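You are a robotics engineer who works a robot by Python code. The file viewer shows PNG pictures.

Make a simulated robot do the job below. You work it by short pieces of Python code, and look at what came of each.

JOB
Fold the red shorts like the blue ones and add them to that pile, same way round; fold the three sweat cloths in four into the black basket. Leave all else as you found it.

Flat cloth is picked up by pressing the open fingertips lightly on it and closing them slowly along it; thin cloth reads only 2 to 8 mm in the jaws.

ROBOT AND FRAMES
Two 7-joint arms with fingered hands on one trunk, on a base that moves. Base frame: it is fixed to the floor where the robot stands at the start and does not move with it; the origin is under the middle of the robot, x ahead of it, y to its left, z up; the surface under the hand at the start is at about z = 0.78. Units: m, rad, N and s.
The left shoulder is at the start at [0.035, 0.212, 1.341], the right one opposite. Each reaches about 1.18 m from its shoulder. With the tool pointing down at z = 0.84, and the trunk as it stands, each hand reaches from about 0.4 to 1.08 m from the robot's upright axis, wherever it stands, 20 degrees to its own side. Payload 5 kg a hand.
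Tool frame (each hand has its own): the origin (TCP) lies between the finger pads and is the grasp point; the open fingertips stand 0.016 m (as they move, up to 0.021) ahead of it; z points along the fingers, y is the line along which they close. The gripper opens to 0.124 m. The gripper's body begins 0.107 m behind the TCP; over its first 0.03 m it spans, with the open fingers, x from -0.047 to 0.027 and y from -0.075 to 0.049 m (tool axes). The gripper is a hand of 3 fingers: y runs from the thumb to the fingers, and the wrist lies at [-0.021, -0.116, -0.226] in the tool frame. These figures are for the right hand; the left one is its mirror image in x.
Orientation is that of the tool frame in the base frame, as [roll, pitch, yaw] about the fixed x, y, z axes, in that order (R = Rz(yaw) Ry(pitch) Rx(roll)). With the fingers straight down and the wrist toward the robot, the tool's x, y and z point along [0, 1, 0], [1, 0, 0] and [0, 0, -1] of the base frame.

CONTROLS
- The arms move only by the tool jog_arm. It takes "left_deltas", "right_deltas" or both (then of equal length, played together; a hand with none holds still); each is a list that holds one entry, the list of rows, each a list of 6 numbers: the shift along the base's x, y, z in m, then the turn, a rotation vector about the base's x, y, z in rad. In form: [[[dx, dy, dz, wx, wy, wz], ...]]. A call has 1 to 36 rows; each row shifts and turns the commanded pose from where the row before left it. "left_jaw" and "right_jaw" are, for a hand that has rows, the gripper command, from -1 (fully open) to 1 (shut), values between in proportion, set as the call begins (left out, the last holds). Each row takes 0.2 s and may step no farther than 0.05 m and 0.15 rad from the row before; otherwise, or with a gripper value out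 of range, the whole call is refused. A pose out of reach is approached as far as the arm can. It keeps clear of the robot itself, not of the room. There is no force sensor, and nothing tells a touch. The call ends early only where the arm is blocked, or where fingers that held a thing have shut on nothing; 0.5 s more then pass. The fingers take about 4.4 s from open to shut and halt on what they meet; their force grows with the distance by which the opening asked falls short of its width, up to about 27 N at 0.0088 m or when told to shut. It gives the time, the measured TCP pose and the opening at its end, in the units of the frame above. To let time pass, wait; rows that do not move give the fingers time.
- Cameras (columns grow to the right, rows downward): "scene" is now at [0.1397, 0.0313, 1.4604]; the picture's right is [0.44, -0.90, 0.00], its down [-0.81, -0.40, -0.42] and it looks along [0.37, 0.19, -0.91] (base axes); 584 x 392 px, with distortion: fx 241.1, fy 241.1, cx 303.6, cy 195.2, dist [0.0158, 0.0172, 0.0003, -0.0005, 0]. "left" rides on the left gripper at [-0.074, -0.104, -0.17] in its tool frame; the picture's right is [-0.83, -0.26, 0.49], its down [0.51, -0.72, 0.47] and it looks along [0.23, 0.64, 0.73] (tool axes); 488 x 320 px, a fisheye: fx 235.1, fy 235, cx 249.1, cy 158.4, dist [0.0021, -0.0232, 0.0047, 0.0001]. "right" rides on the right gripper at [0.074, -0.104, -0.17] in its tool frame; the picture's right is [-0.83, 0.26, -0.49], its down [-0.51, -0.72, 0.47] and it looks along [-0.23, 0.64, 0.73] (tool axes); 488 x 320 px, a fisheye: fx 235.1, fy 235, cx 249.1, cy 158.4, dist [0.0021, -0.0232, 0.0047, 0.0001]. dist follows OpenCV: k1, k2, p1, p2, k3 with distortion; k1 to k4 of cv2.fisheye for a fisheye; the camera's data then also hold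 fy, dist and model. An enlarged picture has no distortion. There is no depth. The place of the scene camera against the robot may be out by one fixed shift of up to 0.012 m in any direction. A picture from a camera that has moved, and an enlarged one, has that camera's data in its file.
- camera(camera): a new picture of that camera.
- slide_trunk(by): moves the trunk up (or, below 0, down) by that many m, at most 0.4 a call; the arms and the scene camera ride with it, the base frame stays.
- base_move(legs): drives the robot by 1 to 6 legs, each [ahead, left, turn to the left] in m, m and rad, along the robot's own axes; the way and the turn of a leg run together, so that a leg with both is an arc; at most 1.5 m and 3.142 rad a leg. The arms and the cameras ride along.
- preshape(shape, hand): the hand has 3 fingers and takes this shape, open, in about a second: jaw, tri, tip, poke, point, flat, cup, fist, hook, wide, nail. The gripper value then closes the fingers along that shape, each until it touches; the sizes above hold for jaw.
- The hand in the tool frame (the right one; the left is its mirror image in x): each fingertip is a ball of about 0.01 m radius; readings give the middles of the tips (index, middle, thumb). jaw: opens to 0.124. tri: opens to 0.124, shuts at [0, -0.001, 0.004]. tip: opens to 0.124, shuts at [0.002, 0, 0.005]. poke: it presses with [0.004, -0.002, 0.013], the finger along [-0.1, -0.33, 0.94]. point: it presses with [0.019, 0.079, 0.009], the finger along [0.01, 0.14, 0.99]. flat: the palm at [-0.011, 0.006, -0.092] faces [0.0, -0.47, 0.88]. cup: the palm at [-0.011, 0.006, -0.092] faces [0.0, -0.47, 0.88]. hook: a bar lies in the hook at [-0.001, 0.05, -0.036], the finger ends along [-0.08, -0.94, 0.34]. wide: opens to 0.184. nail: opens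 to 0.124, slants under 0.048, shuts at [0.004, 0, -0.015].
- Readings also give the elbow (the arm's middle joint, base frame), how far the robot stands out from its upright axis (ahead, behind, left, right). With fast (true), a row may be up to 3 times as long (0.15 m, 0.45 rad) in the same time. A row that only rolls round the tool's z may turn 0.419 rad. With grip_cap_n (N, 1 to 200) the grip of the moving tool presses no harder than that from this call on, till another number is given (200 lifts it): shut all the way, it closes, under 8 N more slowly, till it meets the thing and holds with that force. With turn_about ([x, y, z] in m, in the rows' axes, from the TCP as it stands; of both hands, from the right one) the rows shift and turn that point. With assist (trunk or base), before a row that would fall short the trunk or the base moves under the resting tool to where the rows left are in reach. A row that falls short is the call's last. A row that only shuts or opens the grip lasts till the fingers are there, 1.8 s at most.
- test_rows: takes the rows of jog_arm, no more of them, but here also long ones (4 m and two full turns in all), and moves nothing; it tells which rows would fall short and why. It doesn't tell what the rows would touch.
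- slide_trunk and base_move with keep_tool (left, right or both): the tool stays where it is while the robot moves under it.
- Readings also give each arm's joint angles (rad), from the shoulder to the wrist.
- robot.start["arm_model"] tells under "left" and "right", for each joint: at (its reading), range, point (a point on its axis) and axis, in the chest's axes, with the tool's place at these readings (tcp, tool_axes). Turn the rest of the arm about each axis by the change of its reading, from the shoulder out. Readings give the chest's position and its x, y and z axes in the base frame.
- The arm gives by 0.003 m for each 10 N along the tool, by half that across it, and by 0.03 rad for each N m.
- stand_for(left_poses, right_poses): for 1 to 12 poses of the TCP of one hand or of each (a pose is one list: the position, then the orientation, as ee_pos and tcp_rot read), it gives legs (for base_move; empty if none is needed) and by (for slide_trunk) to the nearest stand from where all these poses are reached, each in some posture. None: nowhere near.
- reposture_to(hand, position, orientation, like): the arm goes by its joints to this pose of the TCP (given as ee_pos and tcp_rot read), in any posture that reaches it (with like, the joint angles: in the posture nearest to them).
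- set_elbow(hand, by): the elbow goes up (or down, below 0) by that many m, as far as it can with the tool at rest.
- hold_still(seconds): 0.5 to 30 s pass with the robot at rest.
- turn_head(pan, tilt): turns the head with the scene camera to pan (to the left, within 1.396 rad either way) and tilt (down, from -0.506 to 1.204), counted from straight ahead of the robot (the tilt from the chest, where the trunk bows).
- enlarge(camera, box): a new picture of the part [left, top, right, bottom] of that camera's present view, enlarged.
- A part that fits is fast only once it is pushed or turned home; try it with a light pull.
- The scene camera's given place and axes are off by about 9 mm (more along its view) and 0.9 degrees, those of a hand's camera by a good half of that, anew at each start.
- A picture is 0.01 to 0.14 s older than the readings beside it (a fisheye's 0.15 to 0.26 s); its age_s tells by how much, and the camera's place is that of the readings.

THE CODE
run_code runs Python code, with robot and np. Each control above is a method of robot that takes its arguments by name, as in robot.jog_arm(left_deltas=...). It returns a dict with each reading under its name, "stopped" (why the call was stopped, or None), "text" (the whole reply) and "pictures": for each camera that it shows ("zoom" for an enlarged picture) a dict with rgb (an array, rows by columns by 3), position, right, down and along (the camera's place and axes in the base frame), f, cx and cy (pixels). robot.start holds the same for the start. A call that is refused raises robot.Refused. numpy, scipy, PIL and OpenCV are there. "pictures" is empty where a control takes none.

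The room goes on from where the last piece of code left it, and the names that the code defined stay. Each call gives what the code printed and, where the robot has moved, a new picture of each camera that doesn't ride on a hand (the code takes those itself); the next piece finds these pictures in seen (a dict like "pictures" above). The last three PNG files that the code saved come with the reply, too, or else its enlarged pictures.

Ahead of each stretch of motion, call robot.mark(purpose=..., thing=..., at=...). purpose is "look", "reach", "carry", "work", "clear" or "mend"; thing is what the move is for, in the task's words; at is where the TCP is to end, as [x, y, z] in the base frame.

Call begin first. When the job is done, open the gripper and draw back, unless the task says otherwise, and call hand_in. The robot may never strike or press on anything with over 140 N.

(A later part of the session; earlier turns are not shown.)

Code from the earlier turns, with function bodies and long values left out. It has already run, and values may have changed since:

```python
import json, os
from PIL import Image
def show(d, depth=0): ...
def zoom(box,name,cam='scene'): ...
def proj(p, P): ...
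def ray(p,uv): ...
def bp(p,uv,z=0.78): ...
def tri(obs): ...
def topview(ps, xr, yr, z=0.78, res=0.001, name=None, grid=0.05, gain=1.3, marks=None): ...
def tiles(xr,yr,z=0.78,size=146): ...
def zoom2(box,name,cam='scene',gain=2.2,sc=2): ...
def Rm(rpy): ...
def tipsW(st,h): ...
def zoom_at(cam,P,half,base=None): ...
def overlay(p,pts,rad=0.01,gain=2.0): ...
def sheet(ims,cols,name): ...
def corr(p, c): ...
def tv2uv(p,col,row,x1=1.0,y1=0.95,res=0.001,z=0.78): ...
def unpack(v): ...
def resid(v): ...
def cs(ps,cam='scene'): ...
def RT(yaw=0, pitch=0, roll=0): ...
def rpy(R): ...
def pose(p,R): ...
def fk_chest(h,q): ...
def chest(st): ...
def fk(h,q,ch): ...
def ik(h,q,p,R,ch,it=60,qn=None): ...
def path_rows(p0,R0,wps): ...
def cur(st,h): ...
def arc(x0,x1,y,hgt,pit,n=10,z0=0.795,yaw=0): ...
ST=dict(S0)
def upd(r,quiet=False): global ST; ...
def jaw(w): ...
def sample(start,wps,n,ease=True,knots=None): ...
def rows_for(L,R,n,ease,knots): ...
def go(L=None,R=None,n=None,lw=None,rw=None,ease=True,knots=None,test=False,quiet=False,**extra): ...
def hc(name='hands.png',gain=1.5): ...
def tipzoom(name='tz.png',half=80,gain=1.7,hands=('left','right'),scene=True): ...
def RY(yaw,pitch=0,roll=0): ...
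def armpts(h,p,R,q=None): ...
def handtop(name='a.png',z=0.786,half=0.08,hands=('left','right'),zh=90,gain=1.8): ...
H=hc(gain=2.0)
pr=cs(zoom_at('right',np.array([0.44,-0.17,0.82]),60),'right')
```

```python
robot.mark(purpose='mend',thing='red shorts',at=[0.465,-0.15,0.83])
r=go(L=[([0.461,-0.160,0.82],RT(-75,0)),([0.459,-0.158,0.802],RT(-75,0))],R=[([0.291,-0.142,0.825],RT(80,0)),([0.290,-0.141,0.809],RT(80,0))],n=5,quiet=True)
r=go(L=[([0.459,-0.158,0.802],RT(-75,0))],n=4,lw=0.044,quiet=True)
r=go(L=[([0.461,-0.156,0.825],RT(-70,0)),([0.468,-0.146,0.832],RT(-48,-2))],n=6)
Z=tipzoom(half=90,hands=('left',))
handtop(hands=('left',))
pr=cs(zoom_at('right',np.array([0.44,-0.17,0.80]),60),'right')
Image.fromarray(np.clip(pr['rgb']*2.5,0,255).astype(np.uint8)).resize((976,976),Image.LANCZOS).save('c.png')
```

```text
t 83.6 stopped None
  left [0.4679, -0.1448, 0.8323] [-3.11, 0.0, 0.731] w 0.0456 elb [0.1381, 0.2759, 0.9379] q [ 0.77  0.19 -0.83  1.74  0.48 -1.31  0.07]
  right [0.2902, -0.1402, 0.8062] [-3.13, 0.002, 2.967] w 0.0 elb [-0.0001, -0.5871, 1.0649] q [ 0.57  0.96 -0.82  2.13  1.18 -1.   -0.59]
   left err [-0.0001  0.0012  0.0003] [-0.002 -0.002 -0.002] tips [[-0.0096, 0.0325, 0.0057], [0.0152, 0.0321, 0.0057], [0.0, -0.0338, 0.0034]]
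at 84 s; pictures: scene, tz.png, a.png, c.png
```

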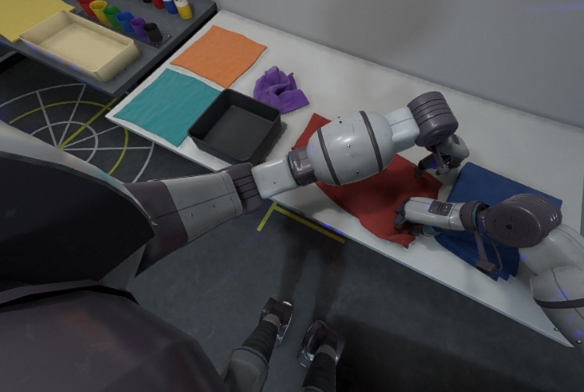

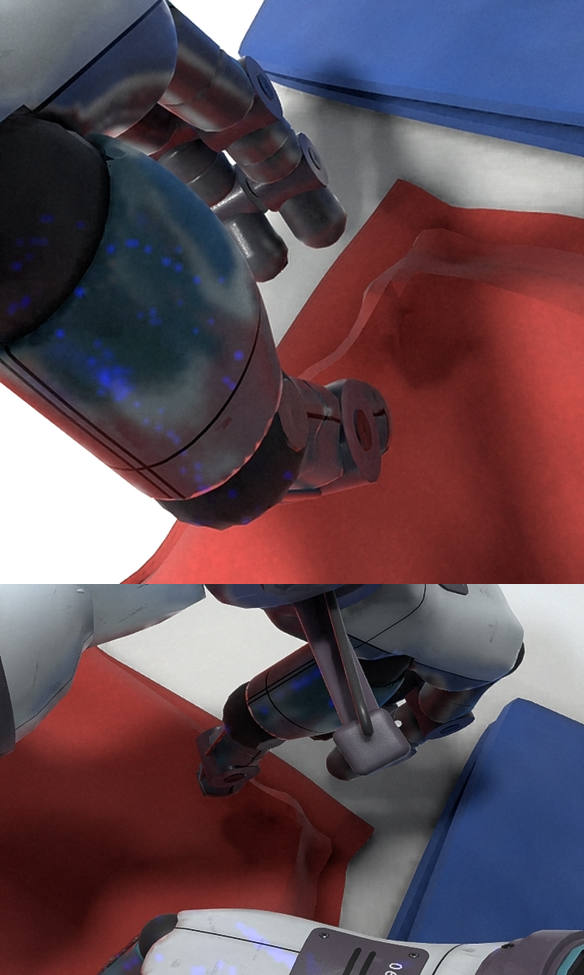

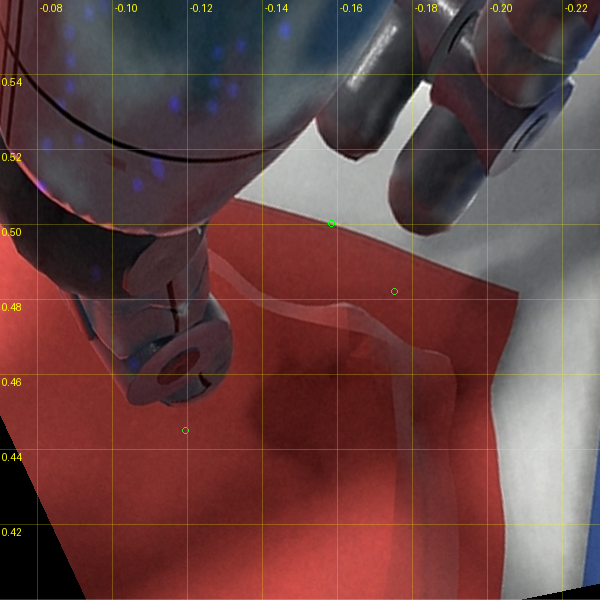

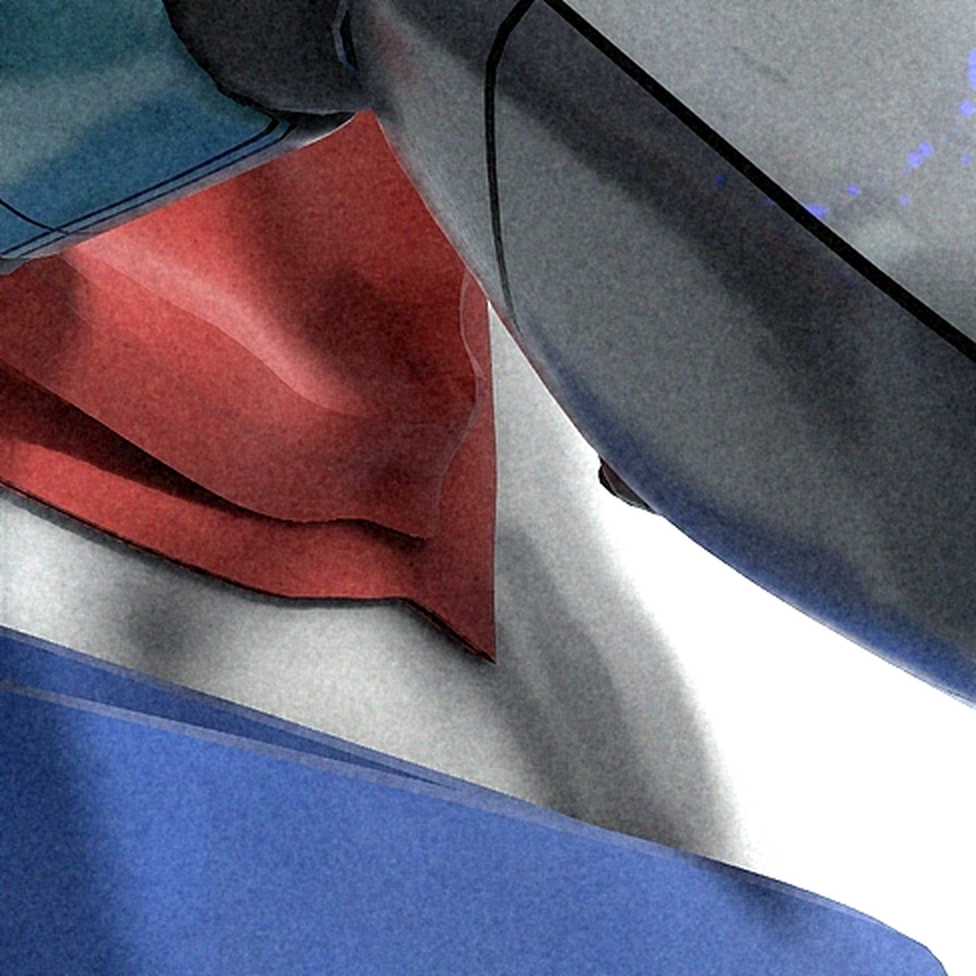

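```python
robot.mark(purpose='mend',thing='red shorts',at=[0.451,-0.162,0.794])
r=go(L=[([0.455,-0.159,0.815],RT(-43,-3)),([0.451,-0.162,0.7935],RT(-42,-3))],R=[([0.290,-0.141,0.813],RT(80,20))],n=6)
Z=tipzoom('a.png',half=70,hands=('left',))
r=go(L=[([0.445,-0.1565,0.7935],RT(-42,-1))],n=10,lw=0,ease=False)
Z=tipzoom('b.png',half=70,hands=('left',))
sheet([Image.open('a.png'),Image.open('b.png')],2,'a.png'); os.remove('b.png')
pr=cs(zoom_at('right',np.array([0.44,-0.17,0.80]),60),'right')
Image.fromarray(np.clip(pr['rgb']*2.5,0,255).astype(np.uint8)).resize((976,976),Image.LANCZOS).save('c.png')
```

```text
t 85.1 stopped None
  left [0.4513, -0.161, 0.7962] [-3.093, -0.002, 0.838] w 0.0456 elb [0.1151, 0.2571, 0.921] q [ 0.72  0.15 -0.85  1.71  0.34 -1.3   0.18]
  right [0.2903, -0.1409, 0.8105] [2.803, -0.002, 2.968] w 0.0 elb [-0.0471, -0.6089, 1.08] q [ 0.42  1.03 -0.71  2.04  1.68 -0.71 -1.08]
   left err [0.0003 0.001  0.0027] [-0.001 -0.004  0.   ] tips [[-0.0092, 0.0315, 0.0054], [0.0146, 0.0311, 0.0043], [0.0, -0.0338, 0.0034]]
   right err [ 0.0003  0.0001 -0.0025] [-0.01   0.004  0.001] tips [[0.0121, 0.0108, 0.0053], [-0.0158, 0.003, 0.0041], [0.0012, -0.0079, 0.0028]]
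t 87.6 stopped None
  left [0.4451, -0.1571, 0.7966] [-3.126, 0.003, 0.839] w 0.0054 elb [0.1042, 0.2669, 0.916] q [ 0.69  0.17 -0.85  1.75  0.33 -1.27  0.19]
  right [0.2906, -0.1404, 0.8102] [2.805, -0.004, 2.97] w 0.0 elb [-0.0459, -0.609, 1.08] q [ 0.42  1.03 -0.71  2.04  1.68 -0.71 -1.07]
   left err [ 0.0001 -0.0006  0.0031] [-0.003  0.001  0.001] tips [[-0.0089, 0.0047, 0.0049], [0.0147, 0.0038, 0.0052], [0.0005, -0.024, 0.0025]]
at 88 s; pictures: scene, a.png, c.png
```

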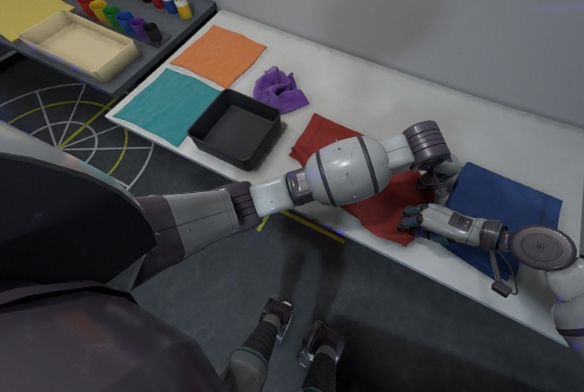

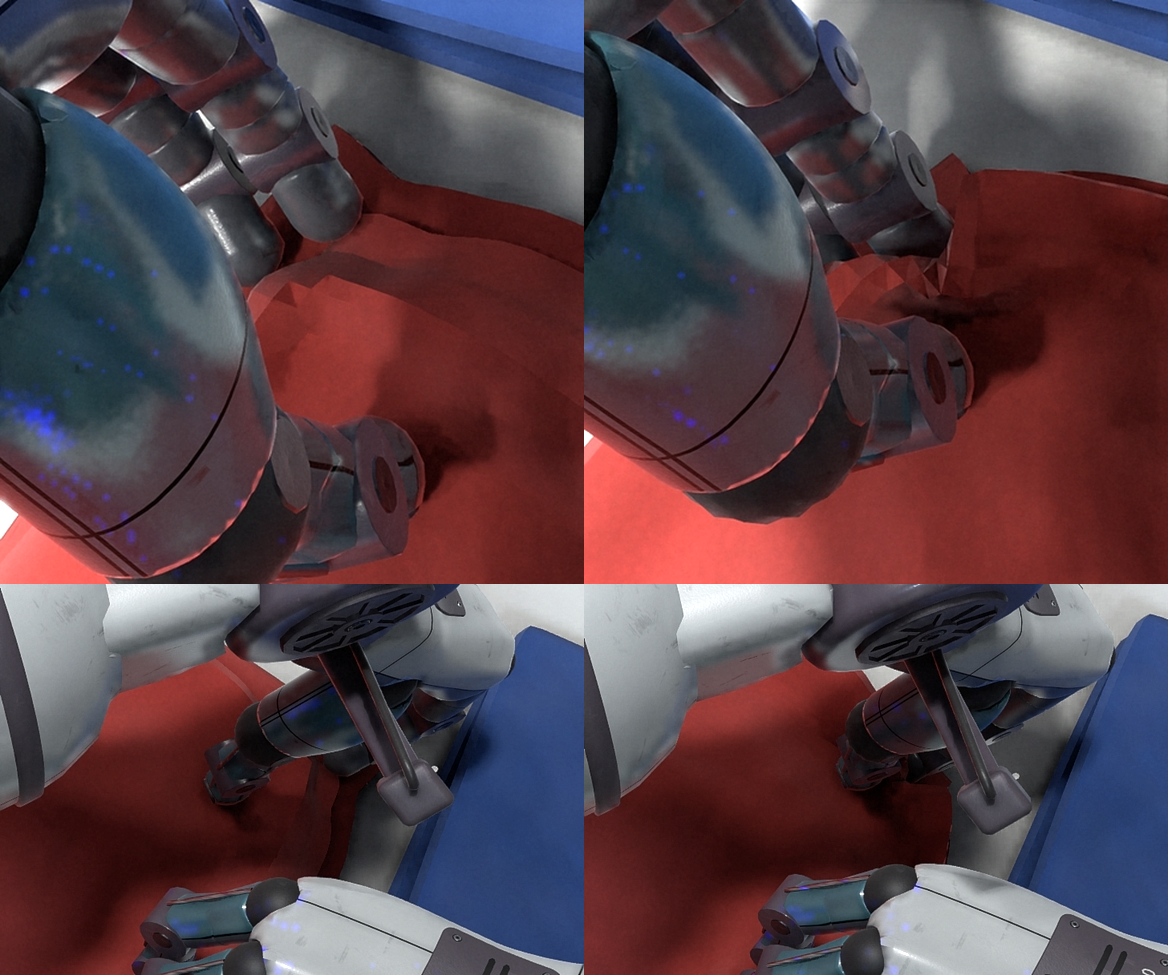

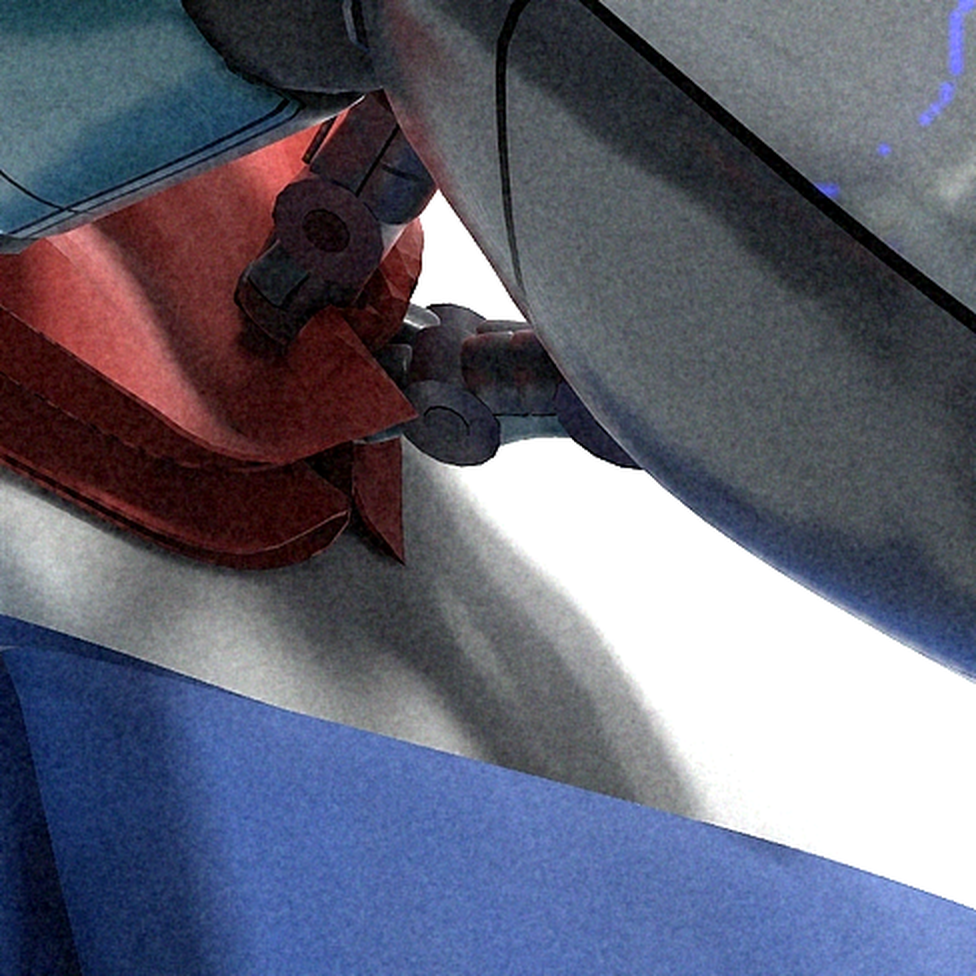

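```python
pl=cs(H['left'],'left')
for uv in [(335,0),(425,100)]:
    d=ray(pl,np.array(uv)*488/878)[0]; print('corner',pl['position']+d*(0.885-pl['position'][0])/d[0])
robot.mark(purpose='carry',thing='red shorts',at=[0.474,-0.16,0.865])
r=go(L=[([0.452,-0.156,0.82],RT(-46,0)),([0.474,-0.160,0.865],RT(-55,0))],R=[([0.290,-0.141,0.83],RT(80,15)),([0.294,-0.143,0.868],RT(80,5))],n=6)
Z=tipzoom('b.png',half=110)
pr=cs(zoom_at('right',np.array([0.42,-0.17,0.83]),70),'right')
Image.fromarray(np.clip(pr['rgb']*2.5,0,255).astype(np.uint8)).resize((976,976),Image.LANCZOS).save('c.png')
```

```text
corner [ 0.885  -1.6056  0.8183]
corner [ 0.885  -1.7192  0.2052]
t 90.0 stopped None
  left [0.4692, -0.1598, 0.8632] [-3.14, 0.003, 0.609] w 0.0 elb [0.1581, 0.276, 0.9501] q [ 0.83  0.19 -0.83  1.74  0.58 -1.32 -0.02]
  right [0.2991, -0.1437, 0.8656] [3.065, 0.014, 2.964] w 0.0 elb [0.0011, -0.61, 1.097] q [ 0.61  1.03 -0.78  2.19  1.32 -0.95 -0.6 ]
   left err [-0.0048  0.0002 -0.0018] [-0.     0.003 -0.002] tips [[-0.009, 0.002, 0.0054], [0.0163, -0.0025, 0.0013], [-0.0025, -0.0166, 0.003]]
   right err [ 0.0051 -0.0007 -0.0024] [-0.013 -0.012 -0.003] tips [[0.0121, 0.0108, 0.0053], [-0.0159, 0.0043, 0.0039], [0.0012, -0.0079, 0.0028]]
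at 90 s; pictures: scene, b.png, c.png
```

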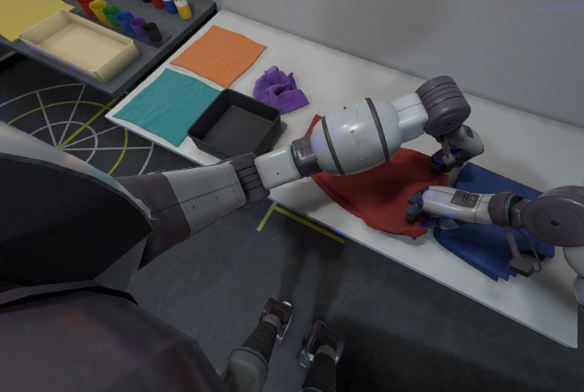

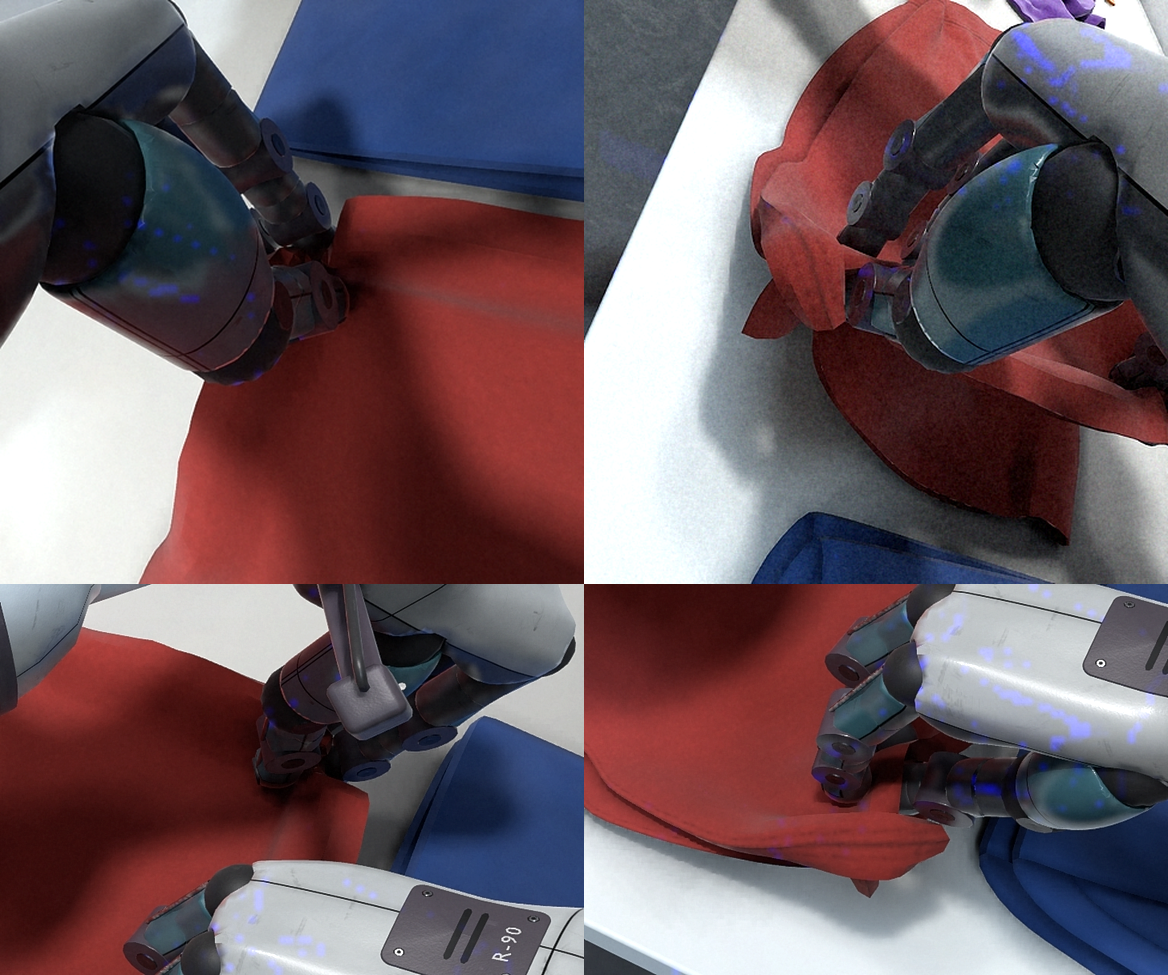

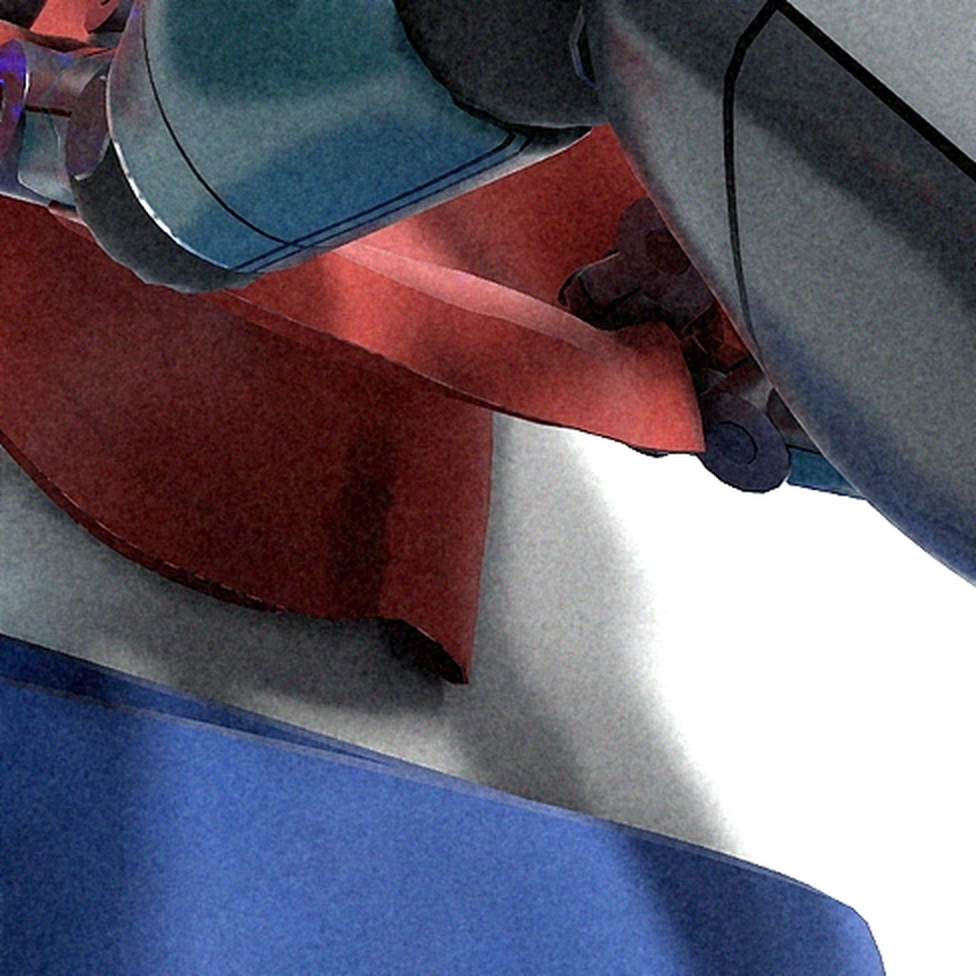

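```python
print(bp(pr,[(233,341),(246,208)],0.784))
robot.mark(purpose='mend',thing='red shorts',at=[0.45,-0.15,0.835])
r=go(L=[([0.447,-0.155,0.835],RT(-62,0)),([0.418,-0.148,0.804],RT(-66,0))],R=[([0.294,-0.142,0.838],RT(80,12)),([0.294,-0.141,0.812],RT(80,18))],n=6,quiet=True)
r=go(L=[([0.418,-0.148,0.805],RT(-66,0))],n=4,lw=0.04,quiet=True)
r=go(L=[([0.422,-0.148,0.832],RT(-72,0)),([0.47,-0.155,0.838],RT(-105,0))],n=8)
Z=tipzoom(half=100,hands=('left',))
handtop(hands=('left',),zh=100)
pr=cs(zoom_at('right',np.array([0.44,-0.17,0.80]),60),'right')
Image.fromarray(np.clip(pr['rgb']*2.5,0,255).astype(np.uint8)).resize((976,976),Image.LANCZOS).save('c.png')
```

```text
[[ 0.4791 -0.211   0.784 ]
 [ 0.5055 -0.1471  0.784 ]]
t 96.0 stopped None
  left [0.4699, -0.1545, 0.8376] [3.137, -0.005, -0.262] w 0.0387 elb [0.223, 0.277, 1.0058] q [ 1.01  0.2  -0.94  1.44  1.22 -1.37 -0.95]
  right [0.2941, -0.1409, 0.8091] [2.84, 0.0, 2.969] w 0.0 elb [-0.038, -0.6089, 1.0831] q [ 0.45  1.03 -0.75  2.04  1.63 -0.72 -1.02]
   left err [-0.0001  0.0005 -0.0004] [-0.006 -0.004 -0.   ] tips [[-0.0093, 0.0297, 0.005], [0.0149, 0.03, 0.0051], [0.0, -0.0311, 0.0038]]
at 96 s; pictures: scene, tz.png, a.png, c.png
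```

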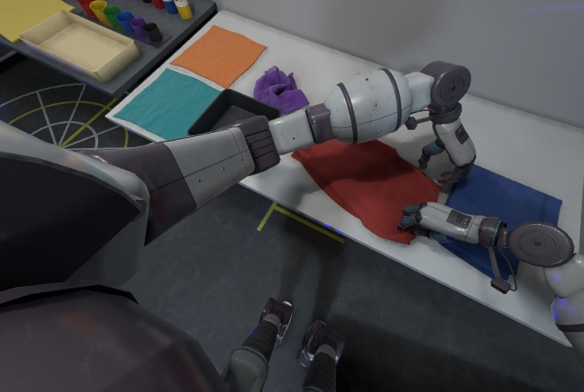

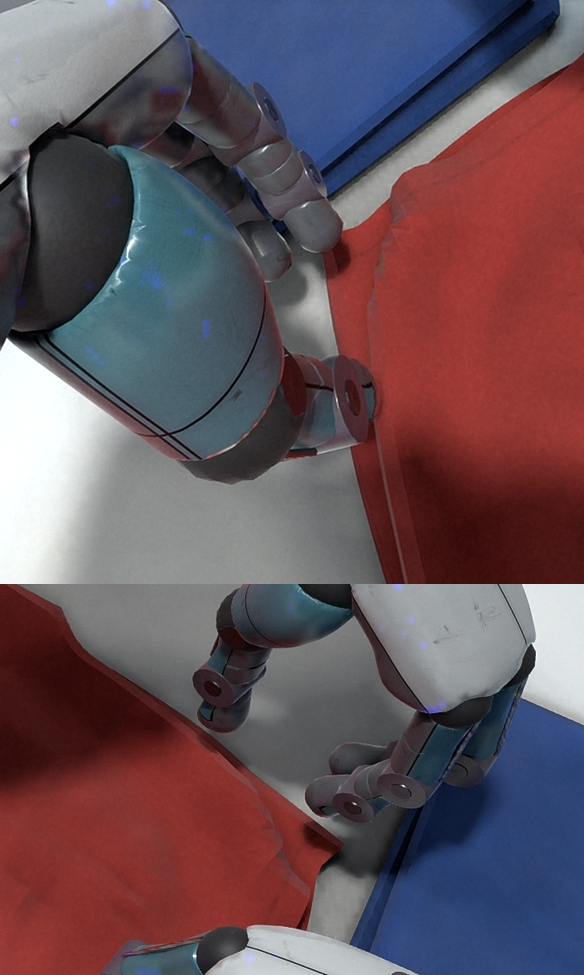

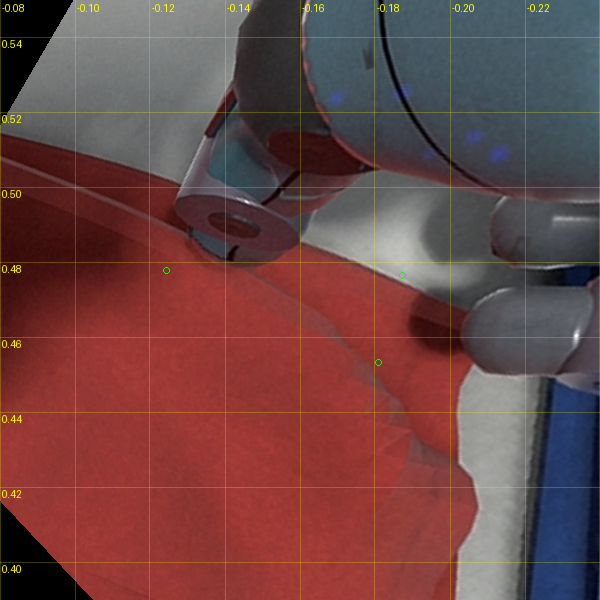

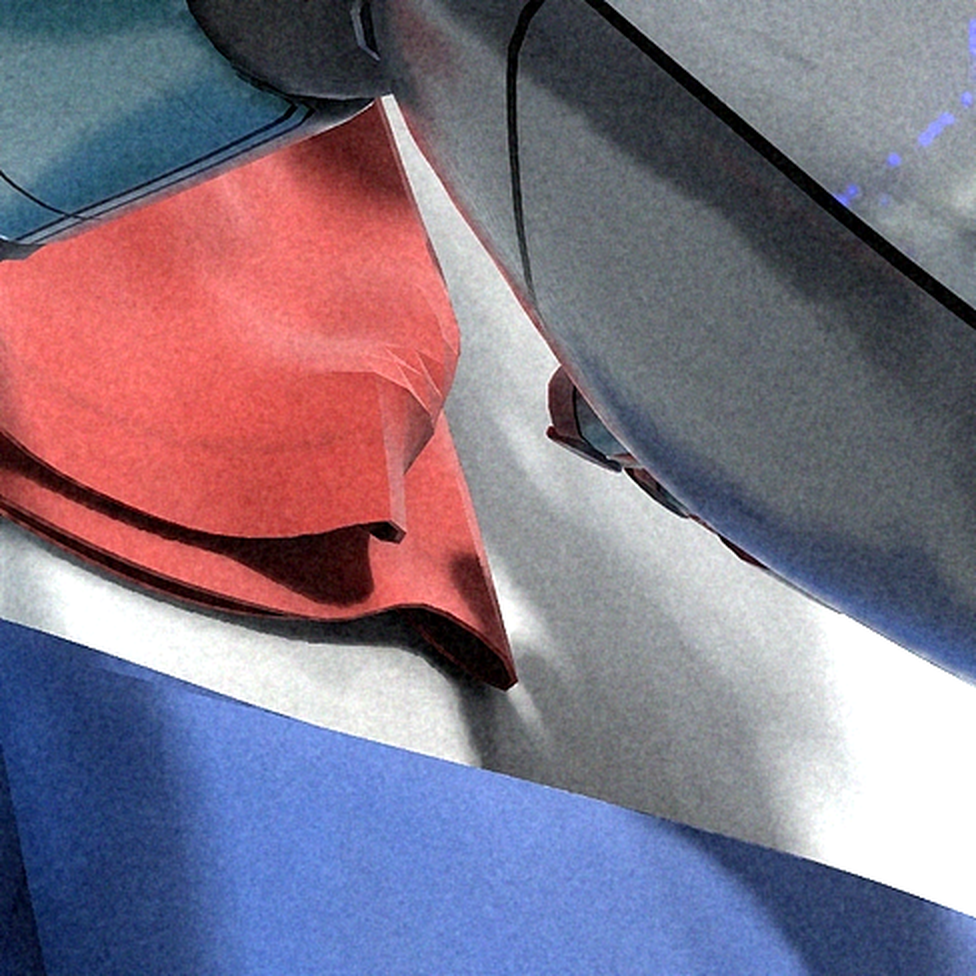

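```python
robot.mark(purpose='mend',thing='red shorts',at=[0.473,-0.16,0.793])
r=go(L=[([0.474,-0.160,0.812],RT(-113,1.5)),([0.473,-0.160,0.792],RT(-114,1.5))],n=5)
Z=tipzoom('a.png',half=70,hands=('left',))
r=go(L=[([0.473,-0.160,0.792],RT(-114,1.5))],n=10,lw=0,ease=False)
Z=tipzoom('b.png',half=70,hands=('left',))
sheet([Image.open('a.png'),Image.open('b.png')],2,'a.png'); os.remove('b.png')
pr=cs(zoom_at('right',np.array([0.44,-0.17,0.80]),60),'right')
Image.fromarray(np.clip(pr['rgb']*2.5,0,255).astype(np.uint8)).resize((976,976),Image.LANCZOS).save('c.png')
```

```text
t 97.4 stopped None
  left [0.4723, -0.1592, 0.7965] [3.121, 0.0, -0.417] w 0.0393 elb [0.227, 0.2539, 1.007] q [ 1.02  0.15 -0.96  1.29  1.29 -1.39 -1.18]
  right [0.2933, -0.1405, 0.8091] [2.84, 0.0, 2.969] w 0.0 elb [-0.038, -0.6089, 1.0831] q [ 0.45  1.03 -0.75  2.04  1.63 -0.72 -1.02]
   left err [-0.0007  0.0008  0.0045] [ 0.005 -0.002  0.002] tips [[-0.0093, 0.0297, 0.005], [0.0149, 0.03, 0.0051], [0.0, -0.0311, 0.0038]]
t 101.4 stopped None
  left [0.4723, -0.1592, 0.7928] [3.113, 0.002, -0.417] w 0.0 elb [0.226, 0.254, 1.0052] q [ 1.01  0.15 -0.96  1.28  1.29 -1.39 -1.19]
  right [0.2943, -0.1404, 0.8094] [2.84, 0.0, 2.969] w 0.0 elb [-0.037, -0.6088, 1.083] q [ 0.45  1.03 -0.75  2.04  1.63 -0.72 -1.02]
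   left err [-0.0007  0.0008  0.0008] [-0.001  0.003  0.002] tips [[-0.0091, -0.0015, 0.0028], [0.016, -0.0022, 0.0014], [0.0027, -0.0094, -0.0002]]
at 101 s; pictures: scene, a.png, c.png
```

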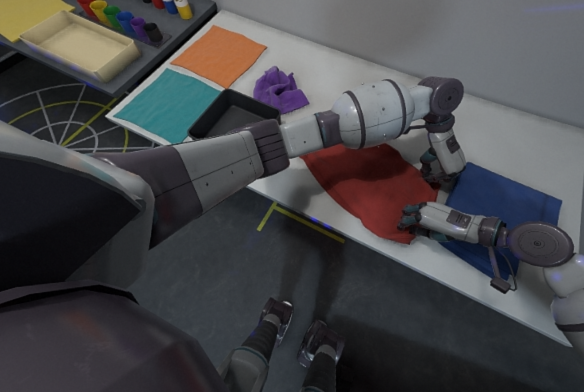

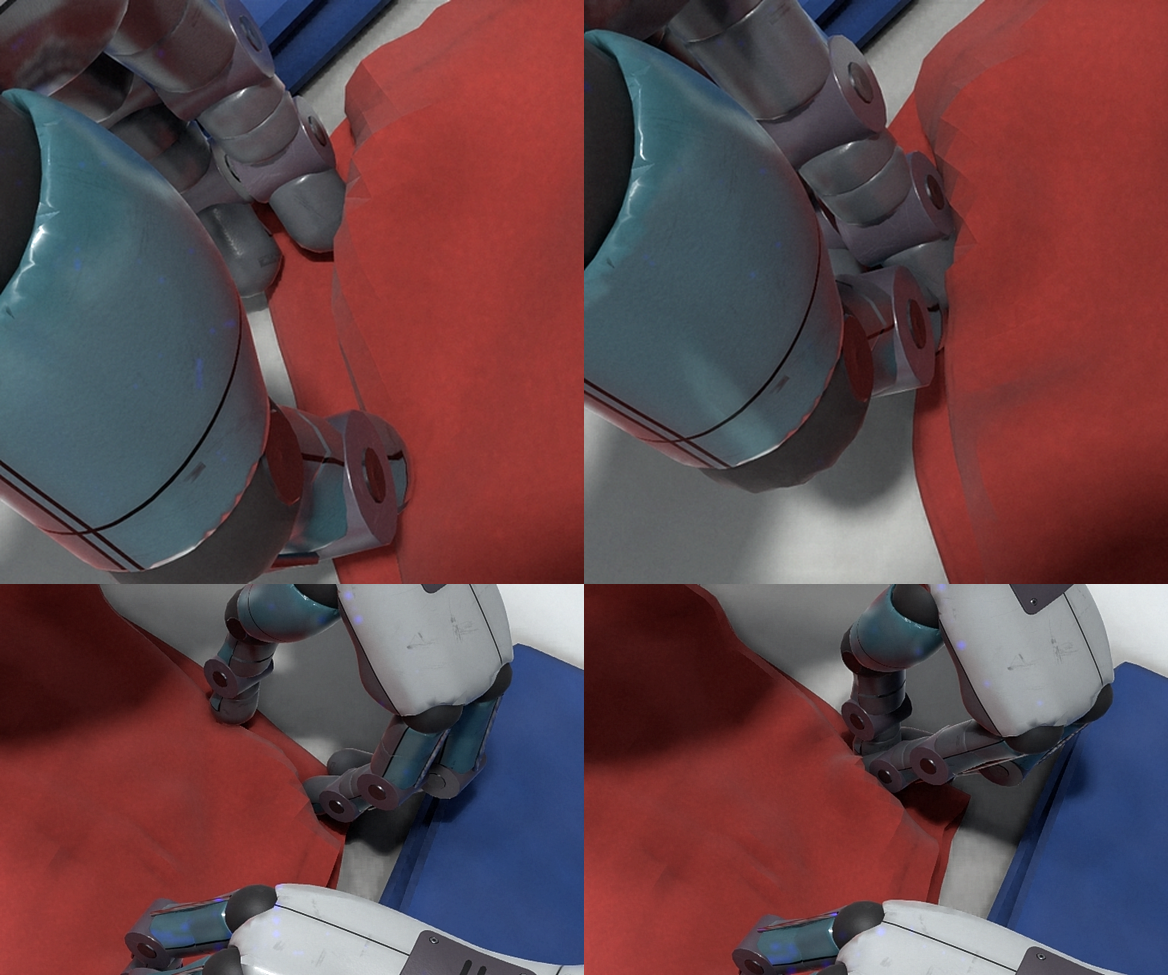

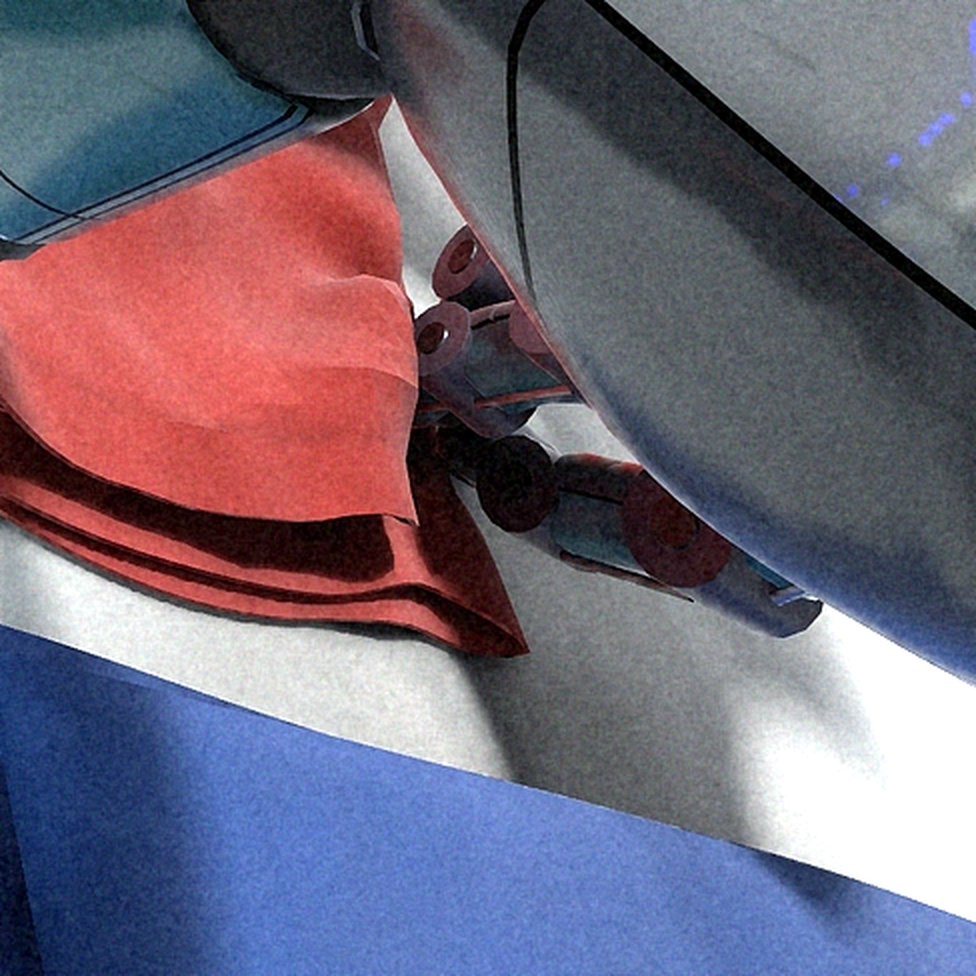

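```python
r=go(L=[([0.473,-0.160,0.83],RT(-112,0))],n=4)
Z=tipzoom('a.png',half=90,hands=('left',))
pr=cs(zoom_at('right',np.array([0.44,-0.17,0.80]),60),'right')
Image.fromarray(np.clip(pr['rgb']*2.5,0,255).astype(np.uint8)).resize((976,976),Image.LANCZOS).save('c.png')
```

```text
t 102.7 stopped None
  left [0.4728, -0.1591, 0.8304] [3.138, -0.001, -0.383] w 0.0 elb [0.2332, 0.2611, 1.0139] q [ 1.04  0.16 -0.95  1.36  1.27 -1.42 -1.09]
  right [0.2943, -0.1403, 0.8092] [2.84, 0.0, 2.967] w 0.0 elb [-0.037, -0.6088, 1.083] q [ 0.45  1.03 -0.75  2.04  1.63 -0.72 -1.02]
   left err [-0.0002  0.0009  0.0004] [-0.004  0.     0.001] tips [[-0.0091, -0.0015, 0.0028], [0.0162, -0.0011, 0.0034], [0.0044, -0.009, 0.0007]]
at 103 s; pictures: scene, a.png, c.png
```

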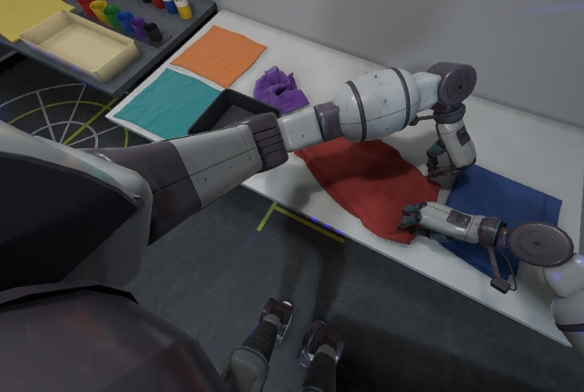

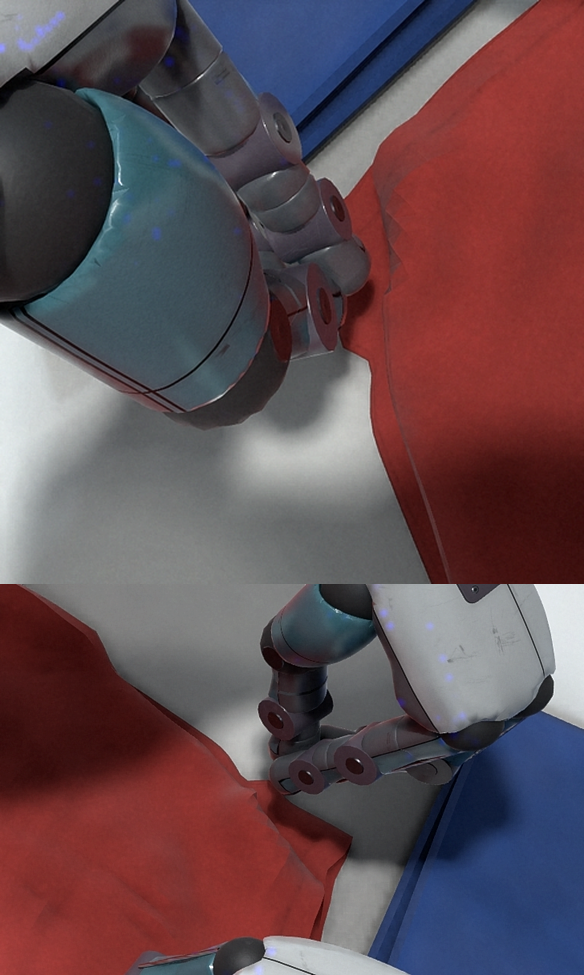

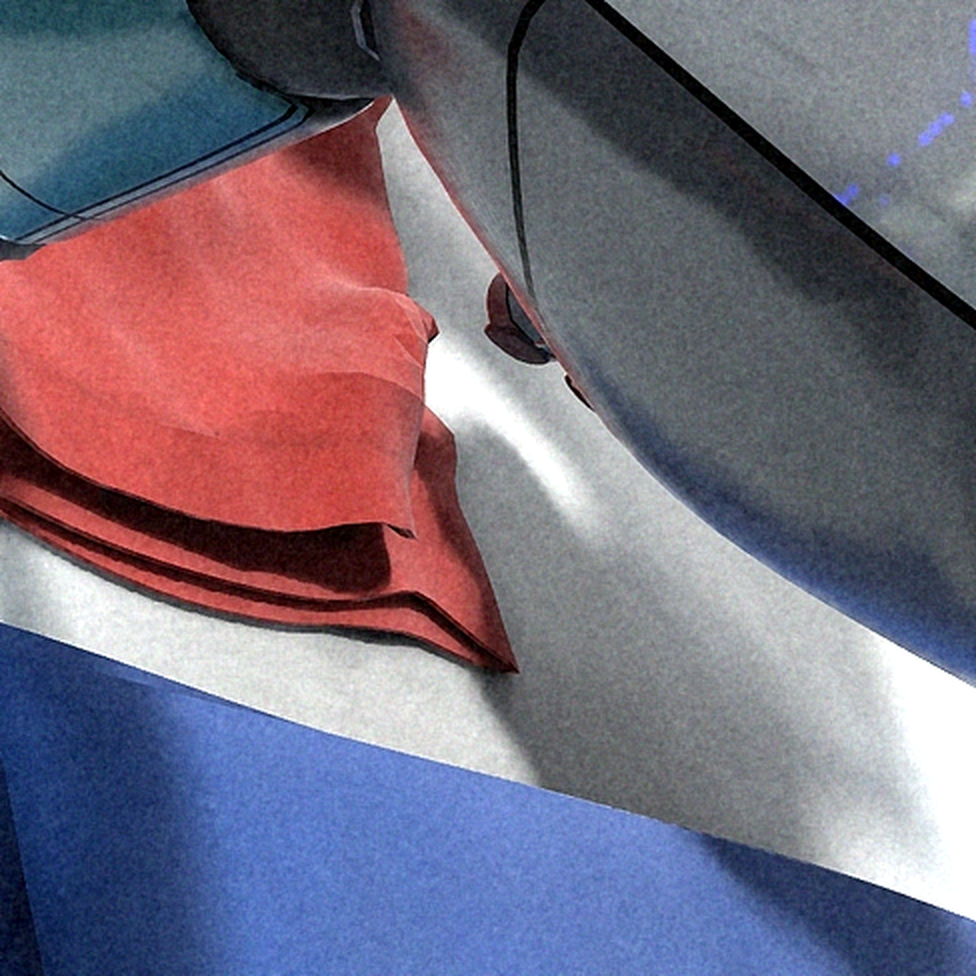

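```python
r=go(L=[([0.455,-0.160,0.826],RT(-80,1.5))],n=8,lw=0.05)
handtop('a.png',hands=('left',),zh=90,z=0.784)
ps=cs(zoom_at('scene',np.array([0.45,-0.17,0.79]),49))
topview(ps,(0.37,0.53),(-0.24,-0.08),z=0.784,res=0.08/300,name='b.png',grid=0.02,gain=2.6,marks=tipsW(ST,'left'))
sheet([Image.open('a.png'),Image.open('b.png')],2,'a.png'); os.remove('b.png')
```

```text
t 104.7 stopped None
  left [0.4544, -0.1591, 0.8263] [3.109, 0.0, 0.175] w 0.0495 elb [0.1751, 0.3, 0.9679] q [ 0.88  0.24 -0.9   1.63  0.94 -1.21 -0.49]
  right [0.2942, -0.1404, 0.8093] [2.84, 0.0, 2.969] w 0.0 elb [-0.037, -0.6088, 1.083] q [ 0.45  1.03 -0.75  2.05  1.63 -0.72 -1.02]
   left err [-0.0006  0.0009  0.0003] [-0.006 -0.001  0.   ] tips [[-0.0092, 0.0354, 0.0057], [0.0162, 0.035, 0.0051], [-0.0001, -0.0374, 0.0042]]
at 105 s; pictures: scene, a.png
```

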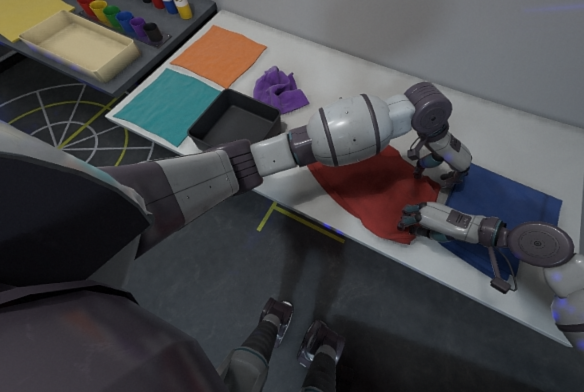

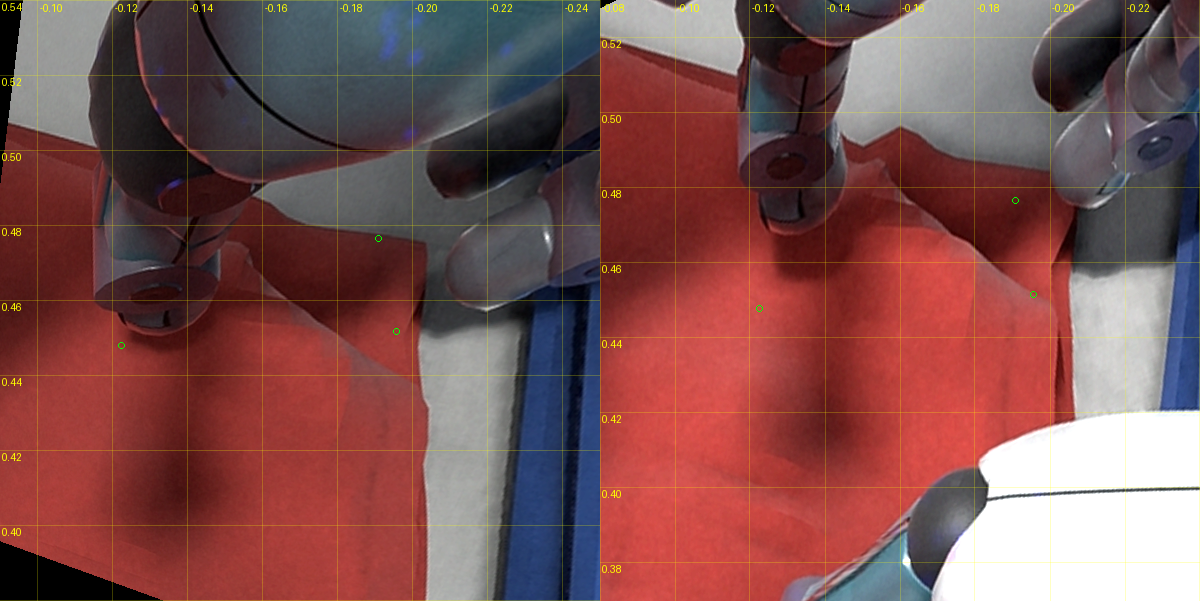

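```python
r=go(L=[([0.443,-0.160,0.814],RT(-64,1.5)),([0.439,-0.159,0.7935],RT(-62,1.5))],n=6)
Z=tipzoom('a.png',half=70,hands=('left',))
r=go(L=[([0.439,-0.159,0.7935],RT(-62,1.5))],n=12,lw=0,ease=False)
Z=tipzoom('b.png',half=70,hands=('left',))
sheet([Image.open('a.png'),Image.open('b.png')],2,'a.png'); os.remove('b.png')
pr=cs(zoom_at('right',np.array([0.44,-0.17,0.80]),60),'right')
Image.fromarray(np.clip(pr['rgb']*2.5,0,255).astype(np.uint8)).resize((976,976),Image.LANCZOS).save('c.png')
```

```text
t 106.3 stopped None
  left [0.4387, -0.1577, 0.7969] [3.122, 0.002, 0.491] w 0.0495 elb [0.1291, 0.2979, 0.9369] q [ 0.76  0.24 -0.89  1.71  0.64 -1.17 -0.15]
  right [0.2937, -0.1402, 0.8093] [2.84, 0.0, 2.969] w 0.0 elb [-0.037, -0.6088, 1.083] q [ 0.45  1.03 -0.75  2.04  1.63 -0.72 -1.02]
   left err [-0.0003  0.0013  0.0034] [0.005 0.005 0.002] tips [[-0.0092, 0.0354, 0.0057], [0.0162, 0.035, 0.0051], [0.0012, -0.0359, 0.0026]]
t 111.5 stopped None
  left [0.4387, -0.1576, 0.7962] [3.121, 0.002, 0.491] w 0.0 elb [0.1291, 0.298, 0.9358] q [ 0.76  0.24 -0.89  1.71  0.64 -1.17 -0.15]
  right [0.2941, -0.1401, 0.8095] [2.84, 0.0, 2.969] w 0.0 elb [-0.037, -0.6088, 1.083] q [ 0.46  1.03 -0.75  2.05  1.63 -0.72 -1.02]
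   left err [-0.0003  0.0014  0.0027] [0.004 0.004 0.002] tips [[-0.0086, 0.0033, 0.0043], [0.0137, 0.0026, 0.0045], [-0.0003, -0.0163, 0.0029]]
at 112 s; pictures: scene, a.png, c.png
```

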